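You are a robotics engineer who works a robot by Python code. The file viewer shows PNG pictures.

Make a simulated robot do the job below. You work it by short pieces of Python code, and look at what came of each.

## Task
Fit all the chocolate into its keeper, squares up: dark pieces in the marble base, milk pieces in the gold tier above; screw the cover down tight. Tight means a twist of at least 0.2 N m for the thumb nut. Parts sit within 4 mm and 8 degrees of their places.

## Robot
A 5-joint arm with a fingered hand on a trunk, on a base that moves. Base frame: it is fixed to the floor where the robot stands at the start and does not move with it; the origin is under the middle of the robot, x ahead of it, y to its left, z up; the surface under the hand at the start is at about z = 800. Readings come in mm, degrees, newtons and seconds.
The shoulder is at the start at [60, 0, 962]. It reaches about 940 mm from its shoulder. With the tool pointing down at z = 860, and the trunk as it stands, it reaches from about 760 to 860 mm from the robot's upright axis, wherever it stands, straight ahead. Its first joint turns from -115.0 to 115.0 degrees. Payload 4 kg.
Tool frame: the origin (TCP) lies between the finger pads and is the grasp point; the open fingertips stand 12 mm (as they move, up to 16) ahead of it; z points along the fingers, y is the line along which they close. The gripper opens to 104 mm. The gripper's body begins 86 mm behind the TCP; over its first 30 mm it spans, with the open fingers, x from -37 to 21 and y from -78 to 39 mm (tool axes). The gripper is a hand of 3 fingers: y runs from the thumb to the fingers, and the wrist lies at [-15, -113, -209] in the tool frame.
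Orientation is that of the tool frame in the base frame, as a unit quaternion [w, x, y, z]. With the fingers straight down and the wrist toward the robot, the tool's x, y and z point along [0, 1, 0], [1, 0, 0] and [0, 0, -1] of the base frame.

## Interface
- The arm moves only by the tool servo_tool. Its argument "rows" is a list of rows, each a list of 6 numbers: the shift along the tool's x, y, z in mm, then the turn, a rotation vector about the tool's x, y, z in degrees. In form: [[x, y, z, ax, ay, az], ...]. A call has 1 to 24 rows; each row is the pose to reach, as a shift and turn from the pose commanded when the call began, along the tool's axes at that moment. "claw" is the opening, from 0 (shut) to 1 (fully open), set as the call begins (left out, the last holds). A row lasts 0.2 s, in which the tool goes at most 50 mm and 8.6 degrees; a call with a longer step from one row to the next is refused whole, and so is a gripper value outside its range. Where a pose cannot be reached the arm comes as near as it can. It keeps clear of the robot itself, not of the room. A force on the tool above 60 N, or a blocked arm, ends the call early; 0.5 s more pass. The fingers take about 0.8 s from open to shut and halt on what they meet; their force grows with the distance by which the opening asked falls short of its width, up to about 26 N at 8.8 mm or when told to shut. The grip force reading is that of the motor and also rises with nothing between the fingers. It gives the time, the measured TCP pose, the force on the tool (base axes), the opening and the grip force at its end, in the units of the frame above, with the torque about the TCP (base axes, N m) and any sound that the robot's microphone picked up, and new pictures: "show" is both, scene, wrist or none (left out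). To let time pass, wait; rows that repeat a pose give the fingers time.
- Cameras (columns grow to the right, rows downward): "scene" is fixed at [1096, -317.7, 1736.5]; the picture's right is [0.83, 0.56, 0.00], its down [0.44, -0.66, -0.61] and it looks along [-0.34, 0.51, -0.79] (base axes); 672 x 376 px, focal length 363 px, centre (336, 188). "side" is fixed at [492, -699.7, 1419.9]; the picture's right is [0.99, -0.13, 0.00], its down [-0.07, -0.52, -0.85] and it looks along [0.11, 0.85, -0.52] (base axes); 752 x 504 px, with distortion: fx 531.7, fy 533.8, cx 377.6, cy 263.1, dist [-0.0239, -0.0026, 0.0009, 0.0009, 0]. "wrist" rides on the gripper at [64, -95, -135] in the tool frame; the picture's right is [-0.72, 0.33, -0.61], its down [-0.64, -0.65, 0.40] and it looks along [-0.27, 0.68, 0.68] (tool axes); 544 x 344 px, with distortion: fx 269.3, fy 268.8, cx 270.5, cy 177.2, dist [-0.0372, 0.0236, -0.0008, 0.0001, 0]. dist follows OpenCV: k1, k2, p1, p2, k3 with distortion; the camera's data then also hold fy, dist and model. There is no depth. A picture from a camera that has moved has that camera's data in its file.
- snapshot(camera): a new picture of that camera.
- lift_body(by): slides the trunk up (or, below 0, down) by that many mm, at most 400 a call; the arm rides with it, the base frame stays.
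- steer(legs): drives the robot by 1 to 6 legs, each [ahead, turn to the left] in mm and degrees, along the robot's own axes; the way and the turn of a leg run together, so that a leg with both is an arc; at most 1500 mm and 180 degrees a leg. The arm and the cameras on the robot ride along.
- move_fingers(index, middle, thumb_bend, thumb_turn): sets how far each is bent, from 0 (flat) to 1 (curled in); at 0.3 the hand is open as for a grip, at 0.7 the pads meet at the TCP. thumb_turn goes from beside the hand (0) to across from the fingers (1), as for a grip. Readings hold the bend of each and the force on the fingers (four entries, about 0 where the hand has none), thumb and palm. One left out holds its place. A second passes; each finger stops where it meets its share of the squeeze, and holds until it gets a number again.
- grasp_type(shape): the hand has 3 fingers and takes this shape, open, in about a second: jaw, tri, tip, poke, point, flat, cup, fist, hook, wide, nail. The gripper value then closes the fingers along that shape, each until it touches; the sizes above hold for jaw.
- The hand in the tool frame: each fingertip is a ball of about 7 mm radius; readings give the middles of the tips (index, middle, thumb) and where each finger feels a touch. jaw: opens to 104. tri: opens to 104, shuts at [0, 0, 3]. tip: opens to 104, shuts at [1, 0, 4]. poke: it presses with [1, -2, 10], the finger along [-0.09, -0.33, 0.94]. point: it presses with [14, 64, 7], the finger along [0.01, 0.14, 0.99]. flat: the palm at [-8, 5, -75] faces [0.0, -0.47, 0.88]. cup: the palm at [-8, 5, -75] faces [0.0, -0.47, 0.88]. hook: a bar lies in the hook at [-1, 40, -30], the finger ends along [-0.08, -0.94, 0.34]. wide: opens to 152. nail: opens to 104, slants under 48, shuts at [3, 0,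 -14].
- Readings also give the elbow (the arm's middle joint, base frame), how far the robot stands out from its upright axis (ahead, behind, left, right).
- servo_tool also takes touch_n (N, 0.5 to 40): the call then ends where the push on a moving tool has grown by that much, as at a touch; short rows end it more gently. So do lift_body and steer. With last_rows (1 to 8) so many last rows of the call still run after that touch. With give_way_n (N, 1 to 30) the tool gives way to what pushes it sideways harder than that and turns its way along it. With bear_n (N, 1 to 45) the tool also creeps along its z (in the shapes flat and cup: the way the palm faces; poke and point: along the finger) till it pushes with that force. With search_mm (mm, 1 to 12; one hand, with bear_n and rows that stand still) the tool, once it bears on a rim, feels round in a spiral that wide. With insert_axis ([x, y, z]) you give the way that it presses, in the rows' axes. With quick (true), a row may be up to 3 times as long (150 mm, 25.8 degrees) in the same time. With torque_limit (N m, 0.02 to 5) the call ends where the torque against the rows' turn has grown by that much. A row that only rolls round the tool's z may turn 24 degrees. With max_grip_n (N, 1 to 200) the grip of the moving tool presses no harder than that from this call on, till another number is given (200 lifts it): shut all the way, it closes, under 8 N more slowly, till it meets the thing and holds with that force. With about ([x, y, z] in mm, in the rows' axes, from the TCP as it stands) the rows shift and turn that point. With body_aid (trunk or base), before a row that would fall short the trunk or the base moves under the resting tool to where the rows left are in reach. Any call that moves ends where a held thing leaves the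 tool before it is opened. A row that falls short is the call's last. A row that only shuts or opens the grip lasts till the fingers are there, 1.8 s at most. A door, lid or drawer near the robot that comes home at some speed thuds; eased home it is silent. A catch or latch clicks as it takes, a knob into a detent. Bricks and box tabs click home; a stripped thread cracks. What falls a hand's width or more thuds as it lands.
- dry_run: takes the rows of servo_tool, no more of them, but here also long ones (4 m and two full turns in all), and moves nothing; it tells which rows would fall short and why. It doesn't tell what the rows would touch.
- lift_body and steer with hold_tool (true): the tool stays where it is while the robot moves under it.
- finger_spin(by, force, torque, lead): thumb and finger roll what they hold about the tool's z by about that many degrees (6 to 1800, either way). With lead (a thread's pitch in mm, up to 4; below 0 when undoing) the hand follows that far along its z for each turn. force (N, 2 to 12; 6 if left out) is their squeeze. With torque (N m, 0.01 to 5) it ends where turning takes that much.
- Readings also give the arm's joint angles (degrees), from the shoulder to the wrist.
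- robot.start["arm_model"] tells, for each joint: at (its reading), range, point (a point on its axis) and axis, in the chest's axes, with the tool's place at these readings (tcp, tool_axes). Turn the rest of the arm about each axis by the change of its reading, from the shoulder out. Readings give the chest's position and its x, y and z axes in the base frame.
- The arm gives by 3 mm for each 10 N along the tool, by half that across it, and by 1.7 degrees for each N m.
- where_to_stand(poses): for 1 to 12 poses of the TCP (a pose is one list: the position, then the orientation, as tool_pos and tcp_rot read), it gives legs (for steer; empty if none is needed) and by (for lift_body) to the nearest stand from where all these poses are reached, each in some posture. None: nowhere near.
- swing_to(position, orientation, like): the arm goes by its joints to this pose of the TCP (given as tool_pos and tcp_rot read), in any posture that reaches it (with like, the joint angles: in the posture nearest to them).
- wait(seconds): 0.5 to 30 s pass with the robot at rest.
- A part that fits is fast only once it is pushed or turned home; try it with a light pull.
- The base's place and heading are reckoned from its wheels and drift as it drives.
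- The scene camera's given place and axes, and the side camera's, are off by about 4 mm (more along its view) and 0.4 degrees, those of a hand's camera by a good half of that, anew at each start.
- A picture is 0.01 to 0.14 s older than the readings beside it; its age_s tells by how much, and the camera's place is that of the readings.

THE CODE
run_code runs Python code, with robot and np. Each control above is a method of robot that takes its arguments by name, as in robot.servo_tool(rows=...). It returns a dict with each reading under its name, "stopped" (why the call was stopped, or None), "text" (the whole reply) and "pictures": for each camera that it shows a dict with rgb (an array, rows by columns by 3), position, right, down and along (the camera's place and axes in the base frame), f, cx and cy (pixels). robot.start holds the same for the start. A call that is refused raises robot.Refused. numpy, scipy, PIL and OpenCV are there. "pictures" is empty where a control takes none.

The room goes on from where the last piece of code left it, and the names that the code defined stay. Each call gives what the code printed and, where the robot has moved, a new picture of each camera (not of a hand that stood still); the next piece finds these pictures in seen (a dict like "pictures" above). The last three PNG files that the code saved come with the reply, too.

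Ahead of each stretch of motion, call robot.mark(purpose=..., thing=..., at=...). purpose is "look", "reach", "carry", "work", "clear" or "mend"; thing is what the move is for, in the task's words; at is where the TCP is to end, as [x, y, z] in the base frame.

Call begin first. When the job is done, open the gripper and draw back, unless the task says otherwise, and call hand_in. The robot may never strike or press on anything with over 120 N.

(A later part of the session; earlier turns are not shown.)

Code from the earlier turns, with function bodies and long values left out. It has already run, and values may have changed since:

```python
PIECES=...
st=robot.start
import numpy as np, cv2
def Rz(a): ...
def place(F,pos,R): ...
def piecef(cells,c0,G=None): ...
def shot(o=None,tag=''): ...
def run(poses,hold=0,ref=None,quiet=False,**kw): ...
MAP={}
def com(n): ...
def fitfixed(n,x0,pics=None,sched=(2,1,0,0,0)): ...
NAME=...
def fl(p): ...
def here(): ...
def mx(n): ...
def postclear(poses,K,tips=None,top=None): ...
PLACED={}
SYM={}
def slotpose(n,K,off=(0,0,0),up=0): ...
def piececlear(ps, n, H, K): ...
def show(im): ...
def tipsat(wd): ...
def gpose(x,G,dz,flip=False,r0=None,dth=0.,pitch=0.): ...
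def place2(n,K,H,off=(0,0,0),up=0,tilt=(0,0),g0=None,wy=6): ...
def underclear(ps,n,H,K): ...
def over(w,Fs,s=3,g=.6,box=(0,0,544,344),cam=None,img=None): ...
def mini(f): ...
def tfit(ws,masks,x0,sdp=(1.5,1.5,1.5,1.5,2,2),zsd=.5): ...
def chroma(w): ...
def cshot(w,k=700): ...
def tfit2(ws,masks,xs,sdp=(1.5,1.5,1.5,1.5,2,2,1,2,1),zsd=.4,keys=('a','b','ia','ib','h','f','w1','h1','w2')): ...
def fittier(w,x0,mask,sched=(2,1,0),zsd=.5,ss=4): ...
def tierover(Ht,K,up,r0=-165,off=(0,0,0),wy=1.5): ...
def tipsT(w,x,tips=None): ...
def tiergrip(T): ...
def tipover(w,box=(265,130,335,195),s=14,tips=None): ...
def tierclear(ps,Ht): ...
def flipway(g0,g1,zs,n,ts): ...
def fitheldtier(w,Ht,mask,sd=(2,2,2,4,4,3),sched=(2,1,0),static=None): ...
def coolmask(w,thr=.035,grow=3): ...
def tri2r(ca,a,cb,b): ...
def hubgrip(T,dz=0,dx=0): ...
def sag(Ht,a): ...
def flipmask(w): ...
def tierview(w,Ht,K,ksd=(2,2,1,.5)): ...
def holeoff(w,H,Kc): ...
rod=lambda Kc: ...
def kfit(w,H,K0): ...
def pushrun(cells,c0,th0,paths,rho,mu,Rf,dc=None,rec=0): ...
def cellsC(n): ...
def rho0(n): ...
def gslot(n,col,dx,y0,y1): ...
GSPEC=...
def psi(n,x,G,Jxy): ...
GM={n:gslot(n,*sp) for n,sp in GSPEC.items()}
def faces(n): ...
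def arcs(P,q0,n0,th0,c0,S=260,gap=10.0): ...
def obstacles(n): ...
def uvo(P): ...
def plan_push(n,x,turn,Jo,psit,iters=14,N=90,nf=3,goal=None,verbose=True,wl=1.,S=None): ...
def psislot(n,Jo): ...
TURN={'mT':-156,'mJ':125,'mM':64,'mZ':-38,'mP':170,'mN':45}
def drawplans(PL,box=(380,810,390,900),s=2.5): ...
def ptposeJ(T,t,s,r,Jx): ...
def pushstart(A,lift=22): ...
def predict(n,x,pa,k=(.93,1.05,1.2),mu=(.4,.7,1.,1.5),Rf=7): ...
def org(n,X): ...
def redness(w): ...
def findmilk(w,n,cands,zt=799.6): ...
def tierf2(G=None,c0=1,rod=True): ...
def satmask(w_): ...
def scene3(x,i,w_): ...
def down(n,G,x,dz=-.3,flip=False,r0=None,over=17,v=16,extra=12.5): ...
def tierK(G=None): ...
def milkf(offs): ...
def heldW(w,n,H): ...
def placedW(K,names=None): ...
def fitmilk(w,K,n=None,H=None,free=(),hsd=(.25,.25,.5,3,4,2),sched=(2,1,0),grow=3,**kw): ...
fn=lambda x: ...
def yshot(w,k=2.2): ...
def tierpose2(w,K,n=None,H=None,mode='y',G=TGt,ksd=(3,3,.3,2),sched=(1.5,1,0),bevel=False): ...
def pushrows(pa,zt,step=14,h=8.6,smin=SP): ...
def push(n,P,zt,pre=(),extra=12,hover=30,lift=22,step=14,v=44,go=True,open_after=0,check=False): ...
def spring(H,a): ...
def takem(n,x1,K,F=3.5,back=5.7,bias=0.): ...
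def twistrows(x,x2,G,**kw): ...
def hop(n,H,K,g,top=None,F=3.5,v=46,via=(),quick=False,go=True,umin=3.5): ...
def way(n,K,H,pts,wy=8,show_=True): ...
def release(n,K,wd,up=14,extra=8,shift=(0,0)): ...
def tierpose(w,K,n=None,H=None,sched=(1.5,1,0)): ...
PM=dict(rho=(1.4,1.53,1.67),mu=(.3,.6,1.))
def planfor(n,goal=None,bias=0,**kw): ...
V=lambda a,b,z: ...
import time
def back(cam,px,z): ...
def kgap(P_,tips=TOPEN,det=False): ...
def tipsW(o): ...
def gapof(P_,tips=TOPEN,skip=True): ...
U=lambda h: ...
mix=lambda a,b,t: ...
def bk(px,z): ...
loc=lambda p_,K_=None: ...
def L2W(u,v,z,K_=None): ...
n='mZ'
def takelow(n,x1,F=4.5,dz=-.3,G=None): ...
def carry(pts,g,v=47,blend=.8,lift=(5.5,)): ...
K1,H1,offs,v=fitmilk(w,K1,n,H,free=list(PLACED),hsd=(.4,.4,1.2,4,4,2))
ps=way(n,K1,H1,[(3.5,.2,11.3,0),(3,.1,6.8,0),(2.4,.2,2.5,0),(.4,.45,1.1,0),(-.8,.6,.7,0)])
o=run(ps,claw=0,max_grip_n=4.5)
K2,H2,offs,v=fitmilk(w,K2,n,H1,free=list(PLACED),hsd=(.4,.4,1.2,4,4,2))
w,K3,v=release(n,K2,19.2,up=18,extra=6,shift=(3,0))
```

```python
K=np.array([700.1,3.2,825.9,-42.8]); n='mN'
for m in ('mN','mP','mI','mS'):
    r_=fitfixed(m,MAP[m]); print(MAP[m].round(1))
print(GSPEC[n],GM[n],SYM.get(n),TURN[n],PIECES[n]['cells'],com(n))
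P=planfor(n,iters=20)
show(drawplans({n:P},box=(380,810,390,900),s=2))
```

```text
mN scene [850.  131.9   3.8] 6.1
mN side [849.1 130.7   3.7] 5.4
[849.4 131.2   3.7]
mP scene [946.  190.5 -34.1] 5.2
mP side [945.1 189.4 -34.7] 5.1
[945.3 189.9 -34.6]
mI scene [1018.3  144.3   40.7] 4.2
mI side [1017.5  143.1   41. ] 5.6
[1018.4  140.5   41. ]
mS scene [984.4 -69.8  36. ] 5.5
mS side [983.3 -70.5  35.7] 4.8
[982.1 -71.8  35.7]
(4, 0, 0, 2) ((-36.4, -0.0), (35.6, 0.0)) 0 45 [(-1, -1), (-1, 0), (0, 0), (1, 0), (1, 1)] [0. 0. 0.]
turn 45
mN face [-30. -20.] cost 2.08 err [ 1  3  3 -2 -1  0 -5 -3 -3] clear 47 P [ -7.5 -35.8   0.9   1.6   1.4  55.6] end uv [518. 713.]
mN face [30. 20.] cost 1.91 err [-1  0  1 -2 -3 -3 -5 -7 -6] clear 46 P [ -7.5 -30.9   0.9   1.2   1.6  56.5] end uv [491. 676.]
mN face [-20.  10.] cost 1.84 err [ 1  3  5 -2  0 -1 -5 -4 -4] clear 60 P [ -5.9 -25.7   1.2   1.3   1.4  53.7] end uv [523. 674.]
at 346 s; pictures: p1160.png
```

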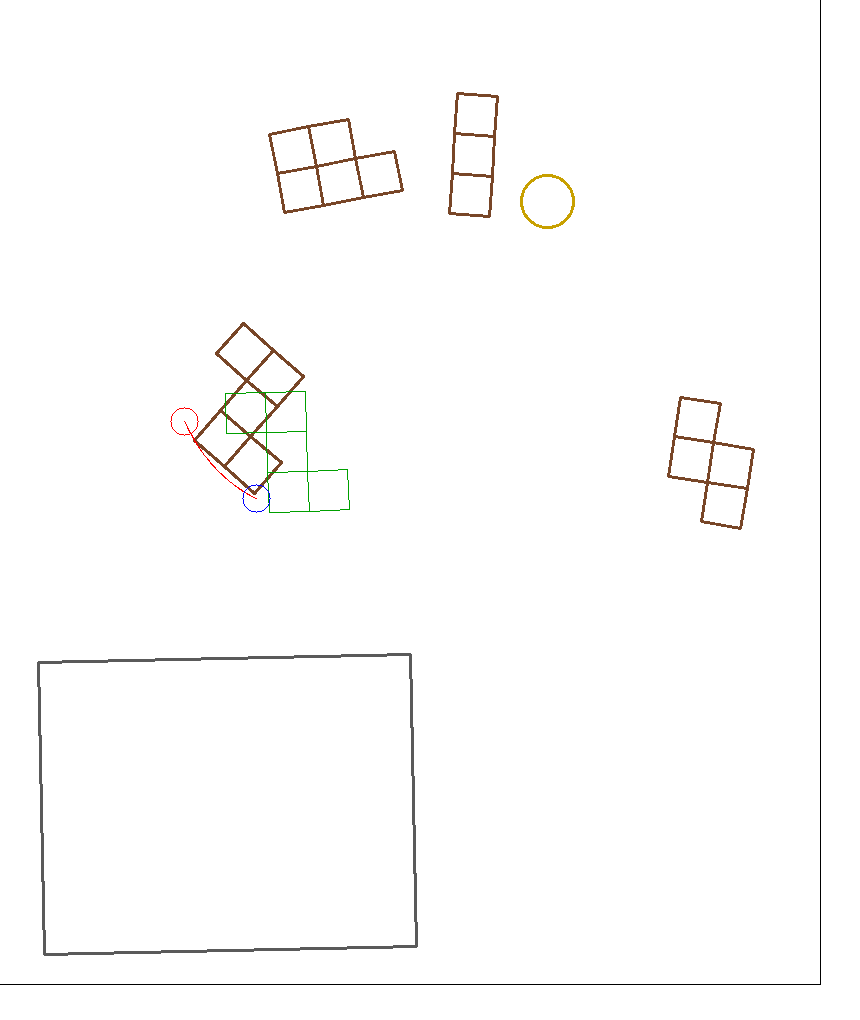

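```python
p,s,r=here(); print(loc(p))
pre=[(L2W(2,40,884),s+1,r)]
ps=push(n,P,799.6,pre=pre,open_after=0,go=False)
print([fl(loc(p_)) for p_,_ in ps]); print(len(ps),[round(kgap(q),1) for i,q in enumerate(ps)])
```

```text
[  1.45758592  19.87277877 866.9703123 ]
pitch [18.5 22.  25.5 25.5 25.5 25.5]
6 5 6 rows; gaps [21, 10, 17, 23, 15, 12, 16, 7, 4, 4, 4, 16, 20, 27, 34, 34, 30] post 9.8 wall 713.0 index [74, 61, 43, 25, 11, 8]
[[1.7, 36.0, 879.5], [-5.7, 74.6, 872.4], [-14.1, 112.6, 859.7], [-19.7, 138.2, 845.6], [-19.9, 138.9, 831.4], [-19.9, 138.9, 828.9], [-17.3, 134.1, 832.1], [-10.8, 124.1, 835.3], [-2.7, 114.0, 835.3], [6.9, 105.7, 835.3], [11.7, 102.6, 835.3], [10.5, 101.0, 847.3]]
12 [np.float64(20.8), np.float64(10.5), np.float64(17.5), np.float64(22.7), np.float64(14.8), np.float64(12.4), np.float64(16.0), np.float64(11.1), np.float64(5.0), np.float64(4.1), np.float64(4.1), np.float64(16.1)]
at 346 s; pictures: none, as the robot has not moved
```

```python
w,x1,v=push(n,P,799.6,pre=pre,open_after=0)
Fs=piecef(PIECES[n]['cells'],1)
print('lean',gpose(x1,GM[n],0)[2],gpose(slotpose(n,K),GM[n],0)[2],uvo(x1[:2]))
show(over(w,[(place(Fs,x1[:3],Rz(x1[3])),(0,255,0))],2))
```

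```text
pitch [18.5 22.  25.5 25.5 25.5 25.5]
6 5 6 rows; gaps [21, 10, 17, 23, 15, 12, 16, 7, 4, 4, 4, 16, 20, 27, 34, 34, 30] post 9.8 wall 713.0 index [74, 61, 43, 25, 11, 8]
t=347.7 at [778.8 117.8 845.1] rd-cmd [array([-1.5, -0.6, -0.6]), array([-0.7, -0.1, -0.9])] [-0.13  0.21 -0.14] F [0.7, 0.0, 0.1] w 99.4 grip 0.1
silhouette 0.21 [845.8 137.  799.6   3.5]
mN fit [845.31 138.85 799.74   5.23] sd [0.35 0.18 0.54 0.31] rms 1.9
piece off the plan by [ 1.  -1.2  0. ] 0.1
t=349.7 at [777.4  68.6 847.1] rd-cmd [array([ 0.1,  0. , -0.6]), array([-0.1, -1.3, -0. ])] [ 0.15 -0.23  0.19] F [-1.1, -0.2, -0.1] w 99.4 grip 0.1
t=351.1 at [843.  111.3 842.6] rd-cmd [array([-0.7,  0.3,  0.1]), array([ 0.2, -0.2,  2.2])] [-0.05  0.05 -0.05] F [0.2, 0.5, -0.6] w 71.8 grip 0.1
silhouette 0.71 [850.6 116.2 799.6  43. ]
mN fit [849.91 115.9  800.34  43.56] sd [0.13 0.05 0.17 0.08] rms 1.6
centre [848.9 117.1  43.6] predicted [[843.6, 113.4, 51.3], [843.3, 111.1, 47.8], [843.3, 108.8, 43.8]] twist left 4.2
lean -1.7530564421023815 -5.123386704490154 [524.94448663 682.48250661]
at 351 s; pictures: scene, wrist, side, p1161.png
```

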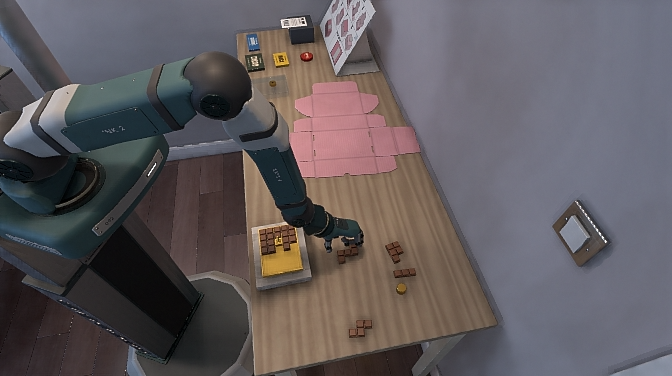

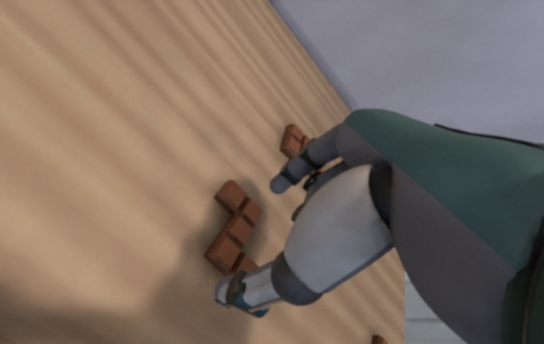

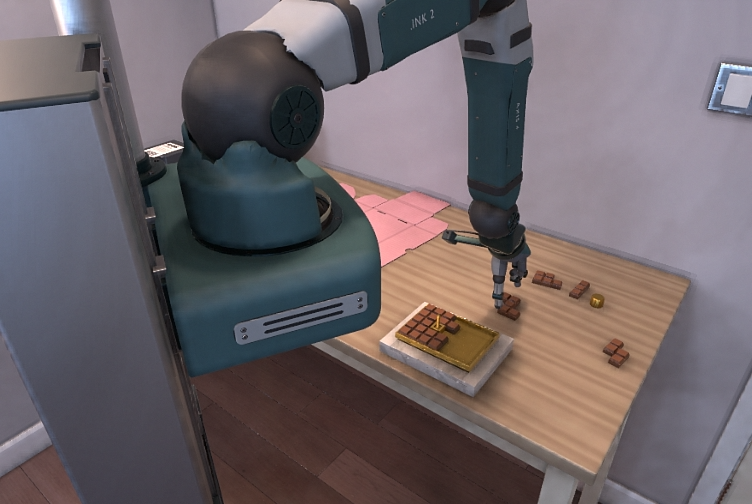

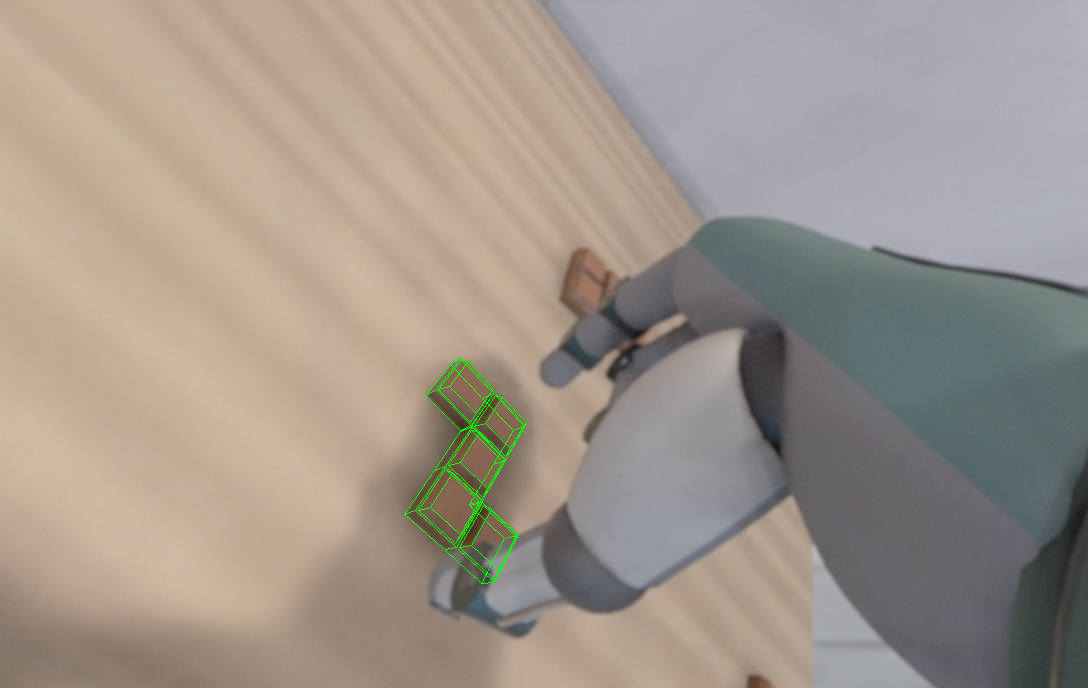

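```python
x1[2]=799.7
w,x3,v,H=takelow(n,x1)
show(over(w,[(place(Fs,x3[:3],Rz(x3[3])),(0,255,0))],5,box=(170,130,340,320)))
g,e=place2(n,K,H,off=(3,0,0),up=18); p,s,r=here(); a=loc(p); b=loc(g[0]); print(a,b,e)
ps=carry([(a[0],a[1]-8,838),(b[0]+2,a[1]-45,864),(b[0],b[1]+25,866)],g)
print(len(ps),[fl(loc(p_)) for p_,_ in ps]); print(underclear(ps[1:],n,H,K),piececlear(ps,n,H,K),postclear(ps,K,top=20),[round(kgap(q,tipsat(60)),1) for q in ps])
```

```text
t=352.0 at [850.  116.2 811.8] rd-cmd [array([0.5, 0.6, 1.2]), array([0.2, 1. , 1.6])] [ 0.01 -0.04  0.  ] F [0.6, -1.1, 4.5] w 71.7 grip 0.0
['touch: [[3.2, 47.7, 12.7], -, [4.3, -47.8, 11.2]]']
mN fit [849.68 115.19 799.79  43.29] sd [0.13 0.05 0.15 0.07] rms 1.4
tilt -1.8 balls on piece [array([-41.9,   0.2,   8.3]), array([43. ,  0.6,  8.4])] want ((-36.4, -0.0), (35.6, 0.0))
tips z [808.7 808.8] [0.6, -1.1, 4.5]
shift [-0.9 -0.4  0. ]
t=352.7 at [850.1 116.5 812.1] rd-cmd [array([0.6, 0.7, 0.7]), array([0.1, 1.1, 1.1])] [-0.02  0.    0.01] F [-0.8, -0.2, 4.9] w 63.8 grip 0.1
['mean force: [0.1, 0.01, 4.91]', 'touch: [[2.8, 42.9, 13.3], -, [3.9, -42.0, 10.9]]']
t=353.4 at [850.4 116.6 812.2] rd-cmd [array([-0.3, -0.2, -0.4]), array([2.3, 0.7, 1.1])] [ 0.02 -0.01 -0.01] F [1.3, 1.5, 4.5] w 57.9 grip 5.3
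['mean force: [0.48, 0.49, 5.01]', 'touch: [[1.8, 37.4, 10.9], -, [2.9, -39.5, 9.8]]']
mN fit [850.52 115.79 799.9   43.34] sd [0.1  0.04 0.12 0.08] rms 1.3
balls on piece [array([-37.2,   0.2,   9.4]), array([35.6,  0.6,  8.8])] [3.6, 0.1, 0.0, 0.0, 2.0, 0.1]
tips z [808.8 808.2] [1.3, 1.5, 4.5]
[ 33.24346737 185.30274603 812.16708037] [ 21.57170474 -19.44408688 863.69346221] [-0.52 -3.59 -0.07]
8 [[33.2, 185.3, 817.7], [32.7, 176.7, 835.7], [25.6, 144.7, 858.4], [23.1, 105.2, 864.5], [22.5, 65.0, 865.1], [21.9, 24.7, 865.6], [21.6, -5.4, 865.0], [21.6, -19.4, 863.7]]
(3.9, 6.0) (5.5, 7.0) (28.8, 'pose', 5, 'part', 1) [np.float64(59.7), np.float64(55.1), np.float64(36.1), np.float64(12.3), np.float64(8.7), np.float64(9.3), np.float64(8.2), np.float64(6.9)]
at 353 s; pictures: scene, wrist, side, p1162.png
```

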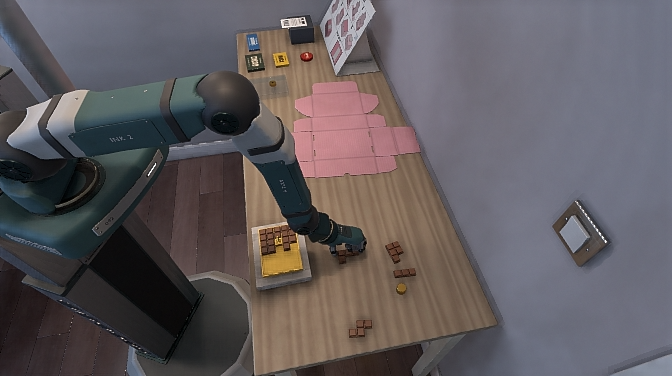

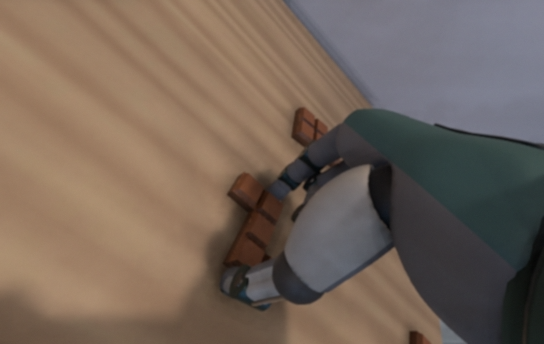

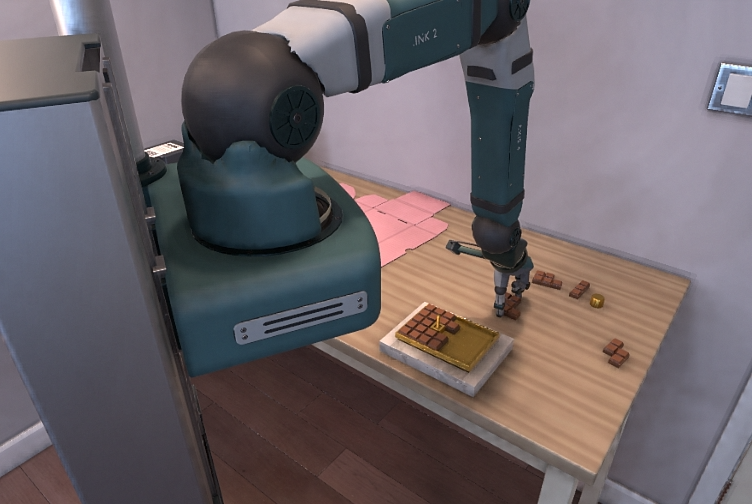

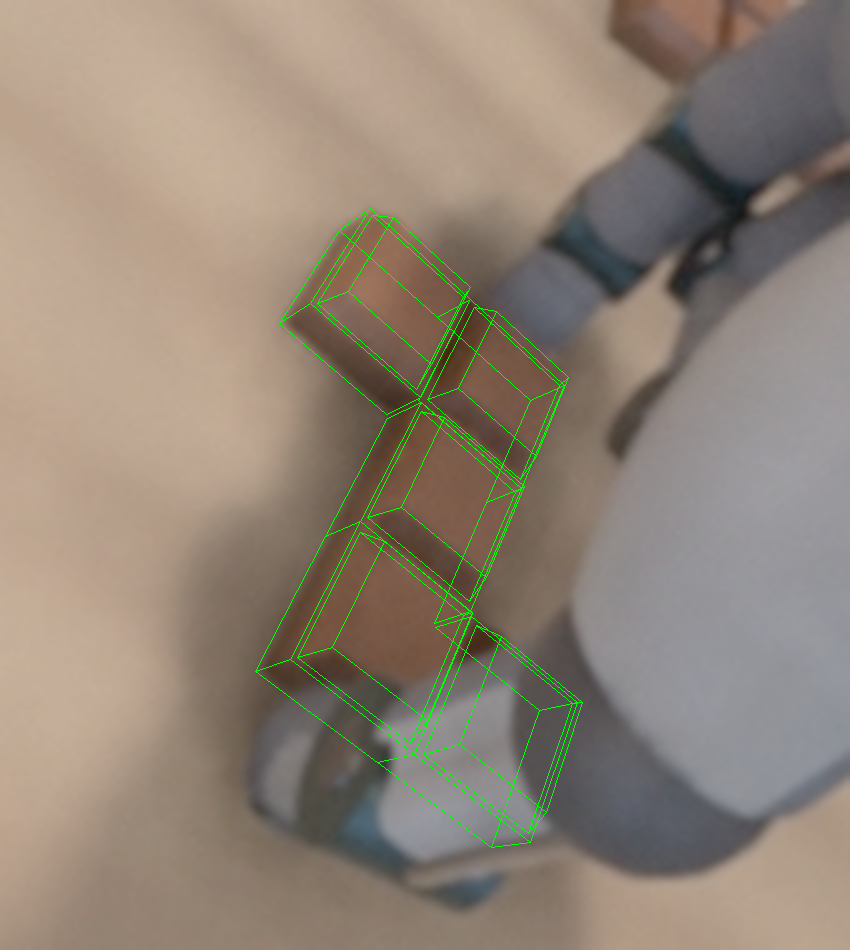

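```python
g,e=place2(n,K,H,off=(4,0,0),up=19); b=loc(g[0])
ps=carry([(a[0],a[1]-8,838),(b[0]+4,a[1]-45,866),(b[0]+1,b[1]+25,868)],g,lift=(1.0,1.6,7))
uc=underclear(ps[3:],n,H,K); pc=piececlear(ps,n,H,K); hc=postclear(ps,K,top=20); print(len(ps),uc,pc,hc); assert uc[0]>4 and pc[0]>4 and hc[0]>4
robot.mark(purpose='carry',thing=NAME[n],at=fl(g[0]-[0,0,16]))
o=run(ps,claw=0,max_grip_n=4.5); MAP.pop(n,None); w=shot(o,'over slot mN')
```

```text
10 (4.8, 6.0) (6.9, 9.0) (30.3, 'pose', 9, 'part', 4)
t=356.0 at [703.3 -26.  863.5] rd-cmd [array([-0.8,  0.4, -2.5]), array([ 0.3,  0.7, -0.6])] [-0.03  0.17 -0.2 ] F [-0.7, -1.4, 0.2] w 55.4 grip 5.0
['touch: [[-0.1, 29.1, 4.4], -, [1.3, -29.5, 5.2]]']
at 356 s; pictures: scene, wrist, side
```

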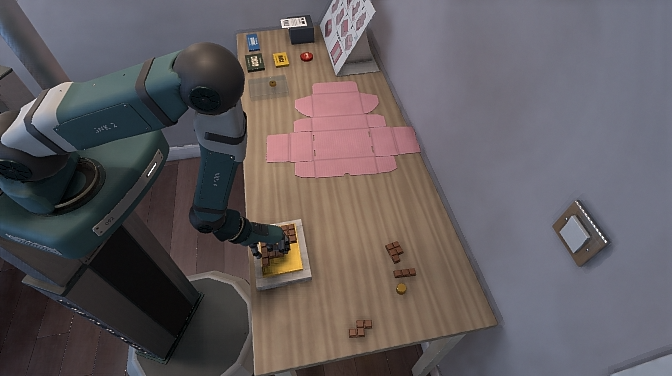

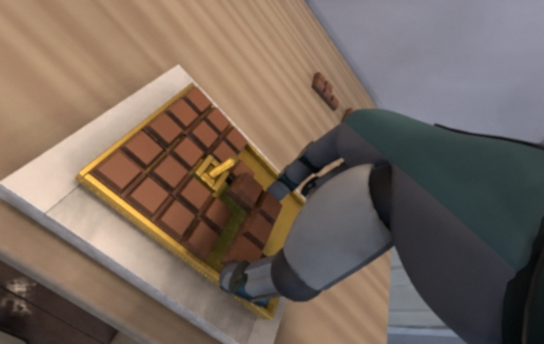

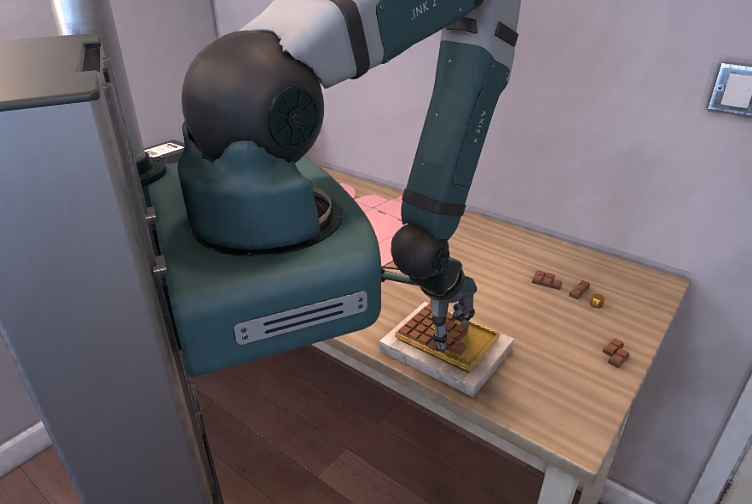

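```python
K1,vt=tierpose(w,K,n,H); K1,H1,offs,v=fitmilk(w,K1,n,H,free=list(PLACED),hsd=(.5,.8,1.5,4,4,2))
show(over(w,[(heldW(w,n,H1),(0,255,0)),(placedW(K1),(0,200,255))],6,box=(130,110,320,310)))
```

```text
tier [699.52   3.65 825.62 -42.84] moved (u,v,z) [-0.73 -0.07  0.32] spread [ 0.26  0.43 -0.78  0.05]
pocket [699.52   3.65 825.63 -42.84] lean [ 0.   -0.01] rms 2.4
 held moved [-0.03  0.79 -0.67  0.78 -0.82 -0.29] sd [0.25 0.16 0.3  0.33 0.29 0.2 ]
 off slot (du,dv,dyaw,up,tilt u,v) [ 3.56  0.18 -0.49 17.41  0.14 -2.81] balls [[-35.0, 1.1, 10.4], [34.7, -0.2, 7.4]]
  mT [-0.68  0.65 -0.07] sd [0.01 0.02 0.03]
  mJ [-0.65 -0.78 -0.  ] sd [0.01 0.02 0.02]
  mM [-0.8  -0.78  0.05] sd [0.02 0.02 0.06]
  mZ [-0.75  0.17 -0.97] sd [0.04 0.03 0.12]
at 356 s; pictures: p1163.png
```

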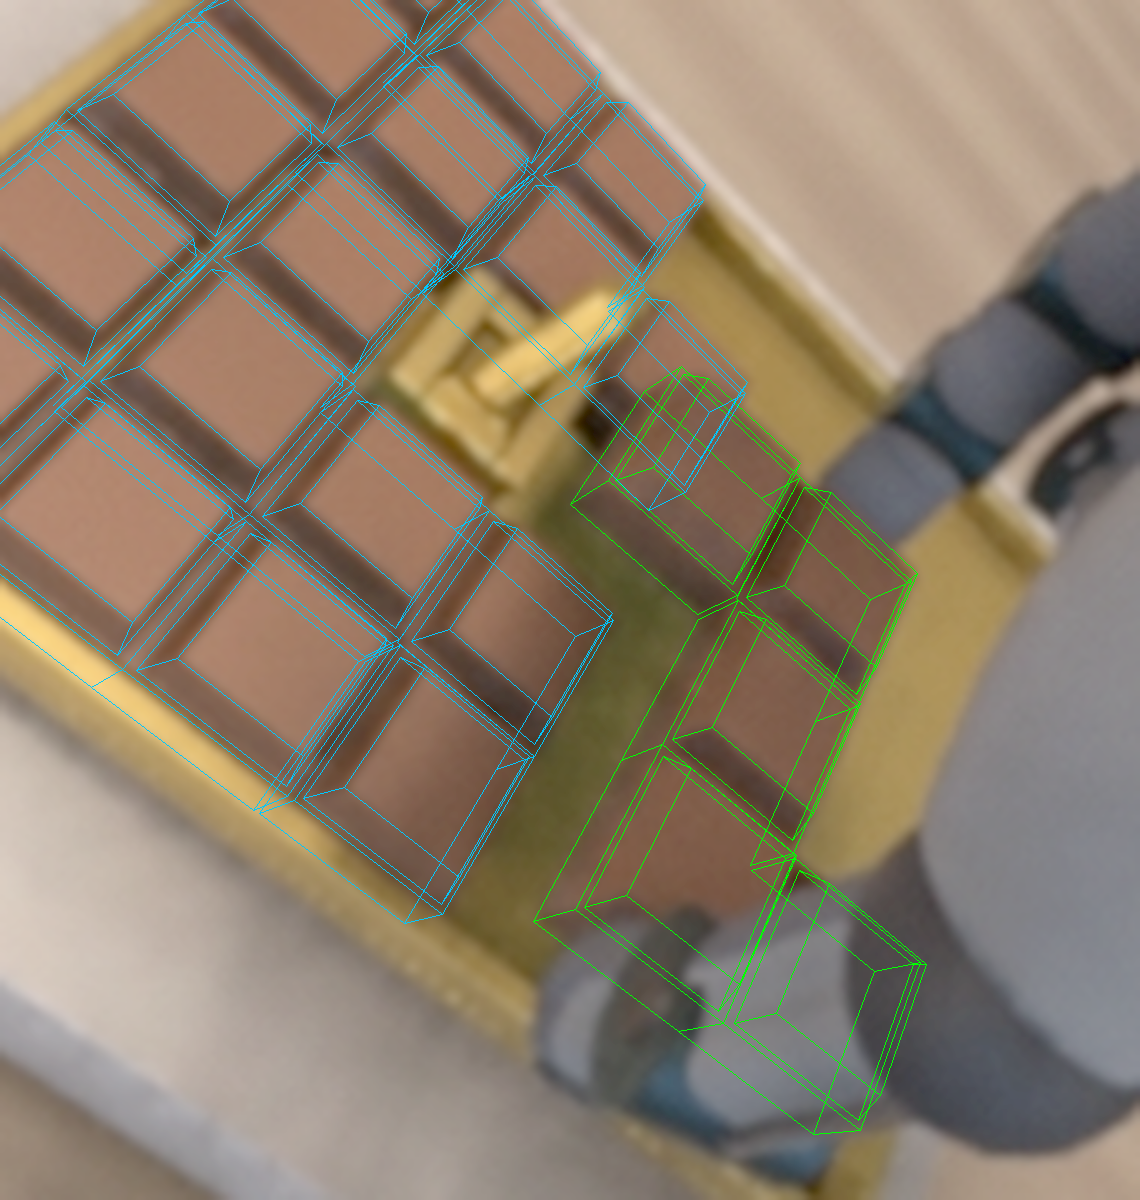

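```python
PLACED.update(offs)
ps=way(n,K1,H1,[(3,0,11.8,0),(2.6,-.1,7.2,0),(2,-.3,3.4,-.5),(.3,-.6,2.7,-1),(-.9,-.9,2.5,-1)])
robot.mark(purpose='carry',thing=NAME[n],at=fl(ps[-1][0]))
o=run(ps,claw=0,max_grip_n=4.5); w=shot(o,'in slot mN')
```

```text
turn error [-0.3  -2.35 -0.02]
t=357.4 at [699.8 -23.6 848.5] rd-cmd [array([ 0.5, -0.1,  0.1]), array([ 0.6,  0.1, -0.4])] [-0.1  -0.1   0.07] F [-0.2, 0.7, -0.8] w 54.7 grip 4.5
['touch: [[-0.4, 29.3, 3.7], -, [0.0, -30.6, 4.9]]']
at 357 s; pictures: scene, wrist, side
```

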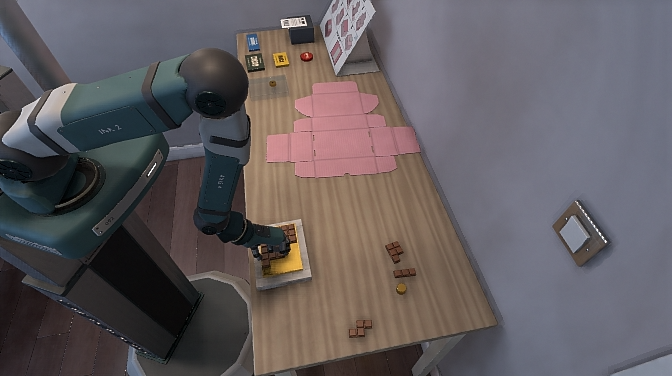

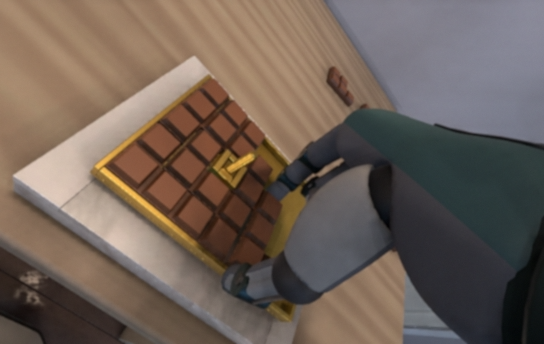

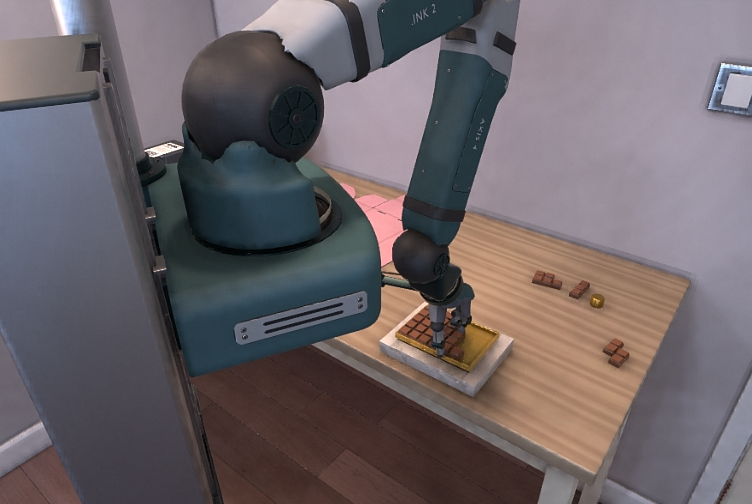

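```python
K2,vt=tierpose(w,K1,n,H1); K2,H2,offs,v=fitmilk(w,K2,n,H1,free=list(PLACED),hsd=(.4,.4,1.2,4,4,2)); print(st['force'],st['finger forces'])
show(over(w,[(heldW(w,n,H2),(0,255,0))],6,box=(130,110,320,310)))
```

```text
tier [699.41   3.74 825.65 -42.82] moved (u,v,z) [-0.15 -0.01  0.35] spread [ 0.17  0.2  -0.37 -0.06]
pocket [699.41   3.75 825.65 -42.82] lean [-0. -0.] rms 2.5
 held moved [-0.25 -0.44  0.79 -0.44  0.79  0.62] sd [0.25 0.17 0.31 0.48 0.4  0.32]
 off slot (du,dv,dyaw,up,tilt u,v) [-0.14 -0.98  0.61  3.22 -2.1  -2.93] balls [[-35.6, 0.8, 8.8], [34.9, -0.2, 7.1]]
  mT [-0.65  0.56 -0.71] sd [0.03 0.02 0.07]
  mJ [-0.83 -0.84  0.06] sd [0.01 0.02 0.05]
  mM [-0.83 -0.92 -0.08] sd [0.02 0.02 0.07]
  mZ [-0.69  0.24 -0.56] sd [0.04 0.03 0.12]
[-0.2, 0.7, -0.8] [3.9, 0.0, 0.1, 0.0, 4.3, 0.1]
at 357 s; pictures: p1164.png
```

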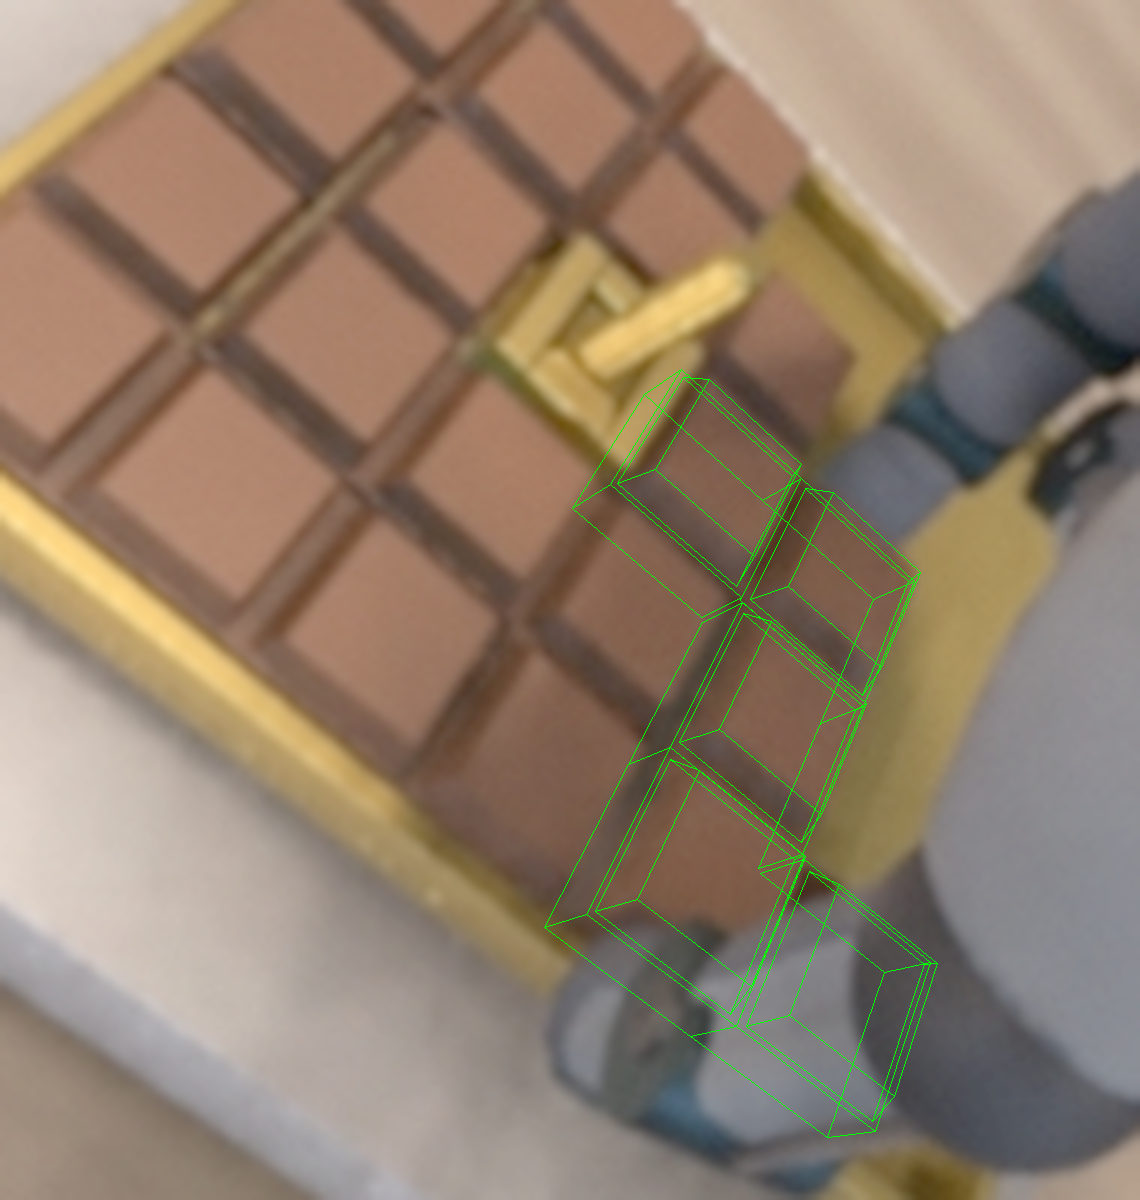

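```python
ps=way(n,K2,H2,[(-1.1,-.8,2.2,-1.8,.2)])
o=run(ps,claw=0,max_grip_n=4.5)
w,K3,v=release(n,K2,59.2,up=18,extra=7,shift=(2,0)); print(PLACED)
show(over(w,[(placedW(K3),(0,200,255))],5,box=(70,60,320,330)))
```

```text
turn error [-0.31 -2.44 -0.02]
t=357.9 at [699.3 -23.  847.9] rd-cmd [array([-0.5, -0.7,  0.2]), array([ 0.6, -0.2,  2.1])] [-0.03 -0.04 -0.01] F [1.4, -1.9, 1.1] w 54.7 grip 4.6
['touch: [[0.1, 29.6, 4.3], -, [-0.3, -31.4, 4.9]]']
t=359.8 at [700.8 -24.1 865.4] rd-cmd [array([ 0. ,  0.8, -1.7]), array([-0.1,  0.9, -1.5])] [ 0.04 -0.02 -0.01] F [1.0, 0.2, -0.4] w 67.6 grip 0.0
tier [699.4    3.69 825.37 -42.74] moved (u,v,z) [ 0.03 -0.05  0.07] spread [ 0.33  0.44 -1.   -0.02]
pocket [699.4    3.69 825.38 -42.75] lean [ 0. -0.] rms 2.3
  mT [-0.53  0.71 -0.13] sd [0.02 0.02 0.06]
  mJ [-0.57 -0.8   0.02] sd [0.01 0.02 0.04]
  mM [-0.64 -0.83  0.15] sd [0.02 0.02 0.06]
  mZ [-0.51  0.49 -0.71] sd [0.03 0.03 0.09]
  mN [-0.25 -0.72  0.2 ] sd [0.04 0.05 0.13]
{'mT': array([-0.53185162,  0.70751055, -0.12684959]), 'mJ': array([-0.57113253, -0.80198602,  0.01971108]), 'mM': array([-0.6421019 , -0.82840959,  0.14611238]), 'mZ': array([-0.51276306,  0.4859994 , -0.71370755]), 'mN': array([-0.25439248, -0.72133064,  0.20194034])}
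at 360 s; pictures: scene, wrist, side, p1165.png
```

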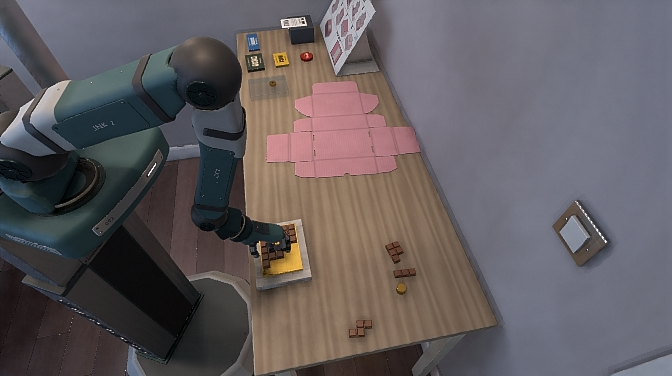

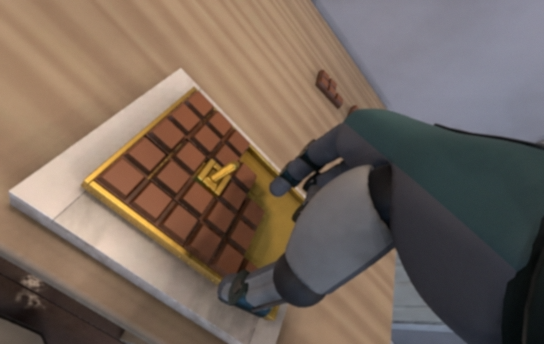

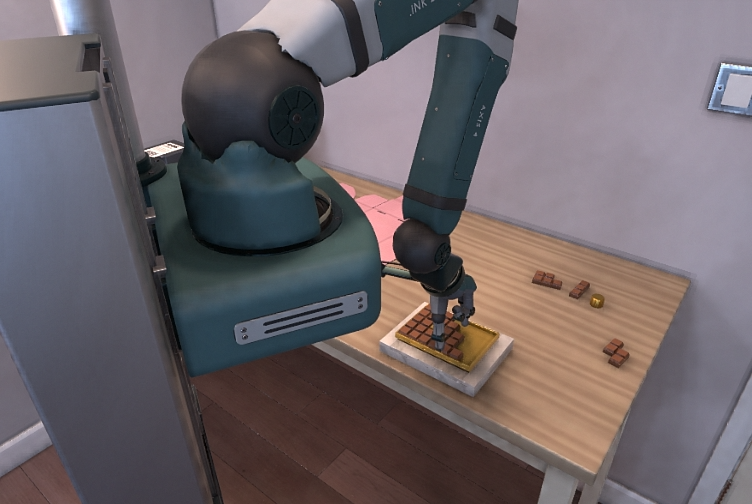

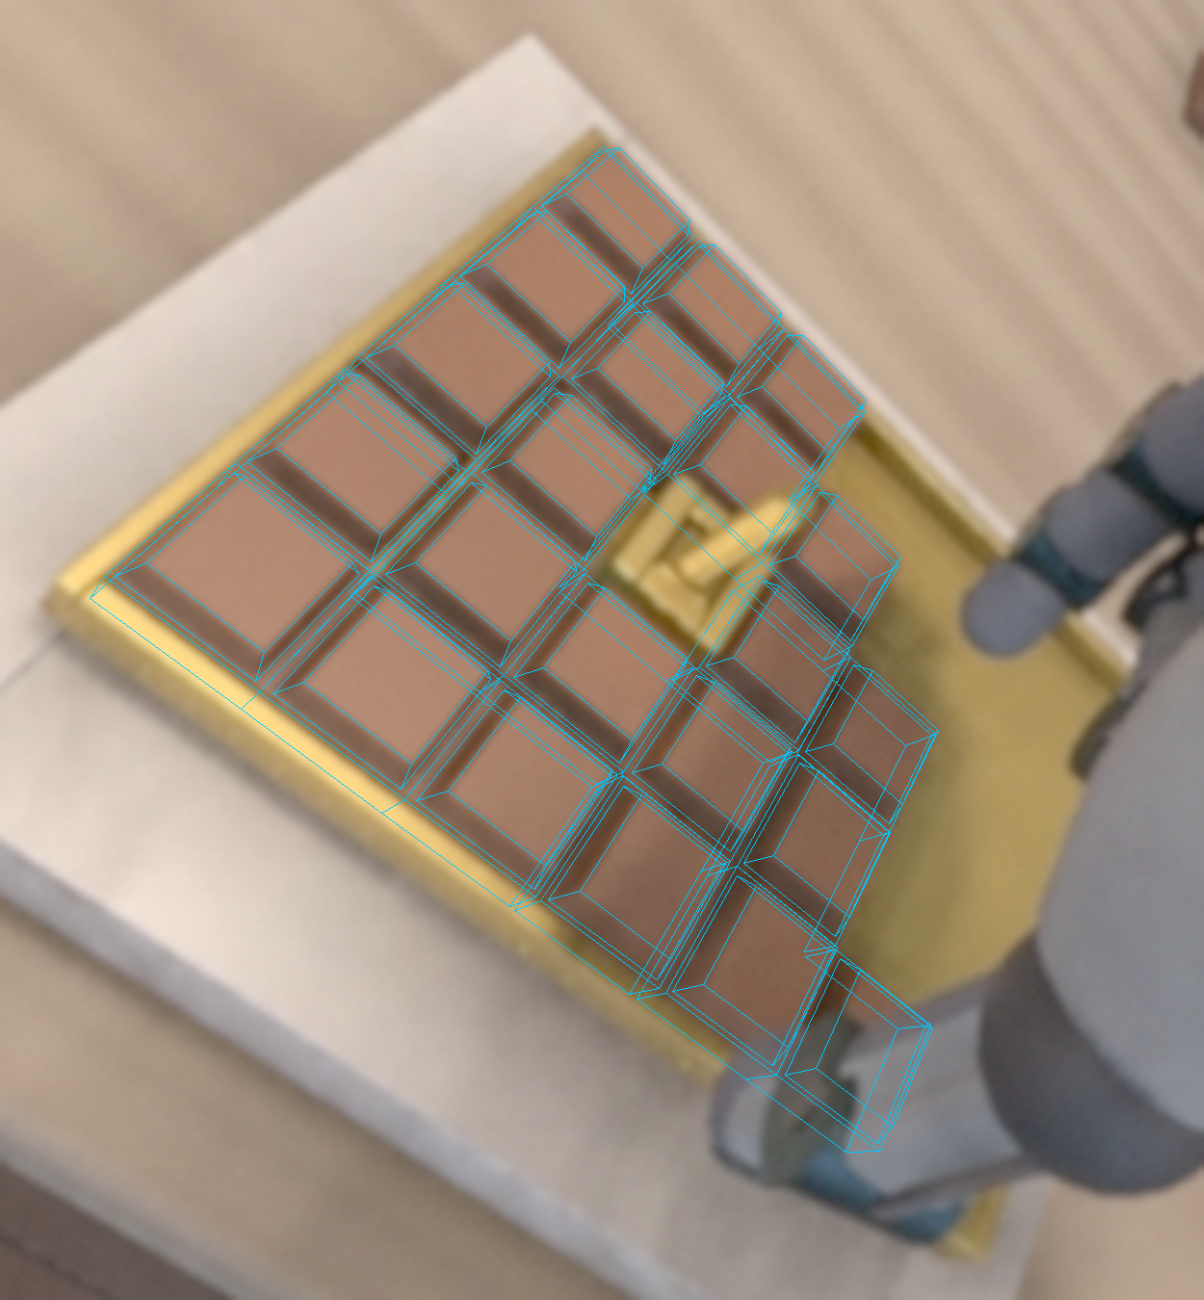

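```python
K=np.array([699.6,3.6,825.6,-42.8]); n='mP'
GSPEC[n]=(5,-1,3,4); GM[n]=gslot(n,*GSPEC[n]); print(GM[n],com(n),PIECES[n]['cells'])
PL={}
for t in (170,-190):
    TURN[n]=t; t0=time.time(); PL[t]=planfor(n,iters=20,N=70); print(time.time()-t0)
show(np.hstack([drawplans({n:PL[t]},box=(400,700,640,900),s=2.2) for t in PL]))
```

```text
((1.0, 36.4), (1.0, -15.6)) [16.  8.  0.] [(0, 1), (1, 1), (0, 0), (1, 0), (2, 0)]
turn 173
mP face [ 24. -18.] cost 5.53 err [-15  10  16   0   4   8 -17 -13 -16] clear 15 P [ -7.5 -22.3   1.8   1.1   1.4 188. ] end uv [473. 818.]
mP face [-16.  22.] cost 28.33 err [-63 -31 -22 -52 -34 -29 -46 -45 -44] clear 0 P [ -4.7 -33.2   1.2   1.9   1.  142.5] end uv [591. 779.]
mP face [14. 12.] cost 28.32 err [-51 -28 -32 -41 -46 -43 -62 -65 -69] clear 28 P [ -7.5 -29.9   1.6   2.3   0.4 147.8] end uv [508. 741.]
9.670501470565796
turn -187
mP face [24.  2.] cost 6.30 err [ 5 -4 -2  9  9 12 26 23 26] clear 23 P [  7.5   1.1  -1.7  -1.4  -1.3 181.9] end uv [466. 797.]
mP face [-16. -18.] cost 45.59 err [88 41 32 54 47 47 62 68 67] clear 2 P [  6.5  20.7  -1.   -1.5  -1.8 152.3] end uv [590. 872.]
mP face [-26.  12.] cost 64.61 err [70 20 12 37 33 30 61 59 63] clear -16 P [  7.5  29.8  -1.   -2.   -1.2 178.6] end uv [590. 751.]
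9.265326023101807
at 360 s; pictures: p1166.png
```

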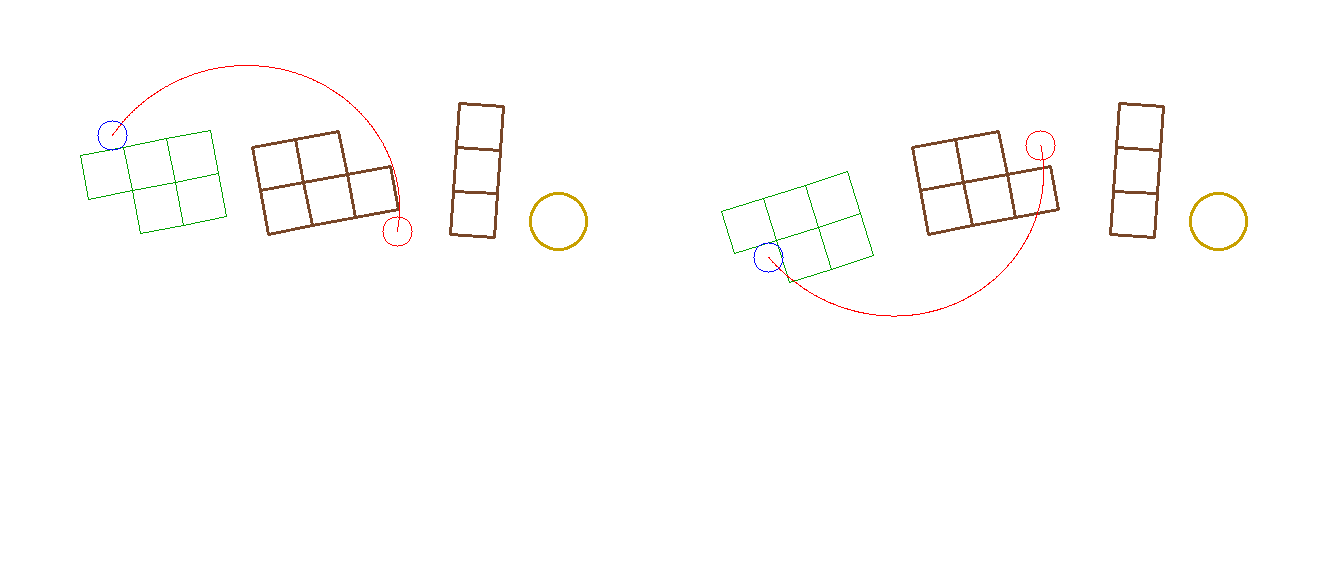

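```python
print(P['seen'],P['x'],P['c0'],len(P['path']),rho0('mN'),rho0('mP'),PM)
res=[]
for k in (1.0,1.2,1.4,1.6,1.8):
  for mu in (.1,.2,.3,.5,1.):
    for Rf in (6.2,7.):
      for du in ((0,0),(1.5,0),(-1.5,0),(0,1.5),(0,-1.5)):
        res.append((k,mu,Rf)+du)
res=np.array(res); pa=P['path']
X=pushrun(cellsC('mN'),P['c0'],P['x'][2],pa[None]+res[:,None,3:5],res[:,0]*rho0('mN')[0],res[:,1],res[:,2])
X=np.array(X); print(X.shape)
E=X-P['seen']; c=np.sqrt(E[:,0]**2+E[:,1]**2+(E[:,2]*.7)**2)
for i in np.argsort(c)[:12]: print(res[i],E[i].round(1))
print(mini(pushrun)[:2500])
```

```text
[848.91475076 117.06891208  43.56481668] [844.3201973  140.0202747    5.13580101] [844.3201973 140.0202747] 147 (np.float64(21.534168312784303), np.float64(23.83117576174537)) (np.float64(18.23860951678933), np.float64(20.516427333579344)) {'rho': (1.4, 1.53, 1.67), 'mu': (0.3, 0.6, 1.0)}
(250, 3)
[ 1.6  0.3  6.2 -1.5  0. ] [ 0.5  0.6 -2.6]
[ 1.6  0.3  7.  -1.5  0. ] [-0.3 -1.9  0.6]
[1.6 0.2 7.  0.  1.5] [ 1.6 -1.2 -0.9]
[1.6 0.2 7.  0.  0. ] [ 2.4 -0.8 -1.1]
[1.6 0.2 6.2 0.  1.5] [ 2.   0.4 -2.8]
[1.6 0.3 6.2 0.  1.5] [-1.3 -2.7 -0.3]
[ 1.6  0.2  7.   0.  -1.5] [ 2.7 -0.1 -2.2]
[1.6 0.2 6.2 1.5 0. ] [ 1.2 -3.   0.1]
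[1.6 0.3 7.  0.  1.5] [-1.1 -3.3  0.2]
[1.6 0.3 6.2 0.  0. ] [-1.  -3.3  0.7]
[1.4 0.3 6.2 0.  1.5] [-0.8  1.4  4.6]
[1.4 0.2 6.2 1.5 0. ] [1.8 1.7 4.1]
paths .shape unpack_sequenc =>N, S; =>_; np .tile|self np .array|self c0 float call2 N 1 build_tuple2 call2 dc pop_jump_if_no 0 jump_forward dc + =>c; np .full|self N np .radians|self th0 call1 call2 =>th; build_list0 =>out; np .arange|self N call1 =>ar; range 1 S call2 get_iter extended_arg for_iter =>k; paths None None : k build_tuple2 [] =>p; p paths None None : k 1 - build_tuple2 [] - =>v; np .cos|self th call1 np .sin|self th call1 =>sn; =>cs; p c - =>d; np .c_ cs d None None : 0 build_tuple2 [] * sn d None None : 1 build_tuple2 [] * + sn unary_negative d None None : 0 build_tuple2 [] * cs d None None : 1 build_tuple2 [] * + build_tuple2 [] =>pl; np .c_ cs v None None : 0 build_tuple2 [] * sn v None None : 1 build_tuple2 [] * + sn unary_negative v None None : 0 build_tuple2 [] * cs v None None : 1 build_tuple2 [] * + build_tuple2 [] =>vl; np .clip|self pl None None : None build_tuple2 [] cells 9.9 - cells 9.9 + call3 =>q; np .linalg .norm|self q pl None None : None build_tuple2 [] - 2 ('axis',) call2 =>dd; dd .argmin|self 1 call1 =>i; q ar i build_tuple2 [] =>q; np .maximum|self dd ar i build_tuple2 [] 1e-06 call2 =>di; q pl - di None None : None build_tuple2 [] / =>n; np .c_ n None None : 1 build_tuple2 [] unary_negative n None None : 0 build_tuple2 [] build_tuple2 [] =>t; np .maximum|self Rf di - 0 call2 =>pen; q None None : 0 build_tuple2 [] n None None : 1 build_tuple2 [] * q None None : 1 build_tuple2 [] n None None : 0 build_tuple2 [] * - rho / =>a; q None None : 0 build_tuple2 [] t None None : 1 build_tuple2 [] * q None None : 1 build_tuple2 [] t None None : 0 build_tuple2 [] * - rho / =>b; 1 a a * + 1 b b *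 + a b * =>Mnt; =>Mtt; =>Mnn; Mnn Mtt * Mnt 2 ** - =>det; vl t * .sum|self 1 call1 =>vt; Mtt pen * Mnt vt * - det / =>fn; Mnn vt * Mnt pen * - det / =>ft; np .abs|self ft call1 mu fn * > =>sl; np .sign|self ft call1 mu * =>sg; pen np .maximum|self Mnn sg Mnt * + 0.2 call2 / =>lam; np .where|self sl lam fn call3 =>fn; np .where|self sl sg lam * ft call3 =>ft; pen 0 > =>on; fn on *= =>fn; ft on *= =>ft; fn None None : None build_tuple2 [] n * ft None None : None build_tuple2 [] t * + =>f; c np .c_ cs f None None : 0 build_tuple2 [] * sn f None None : 1 build_tuple2 [] * - sn f None None : 0 build_tuple2 [] * cs f None None : 1 build_tuple2 [] * + build_tuple2 [] + =>c, th; a fn * b ft * + rho / + =>th; rec to_bool pop_jump_if_tr extended_arg jump_backward k rec % 0 bool(==) pop_jump_if_tr extended_arg jump_backward out .append|self np .c_ c np
at 360 s; pictures: none, as the robot has not moved
```

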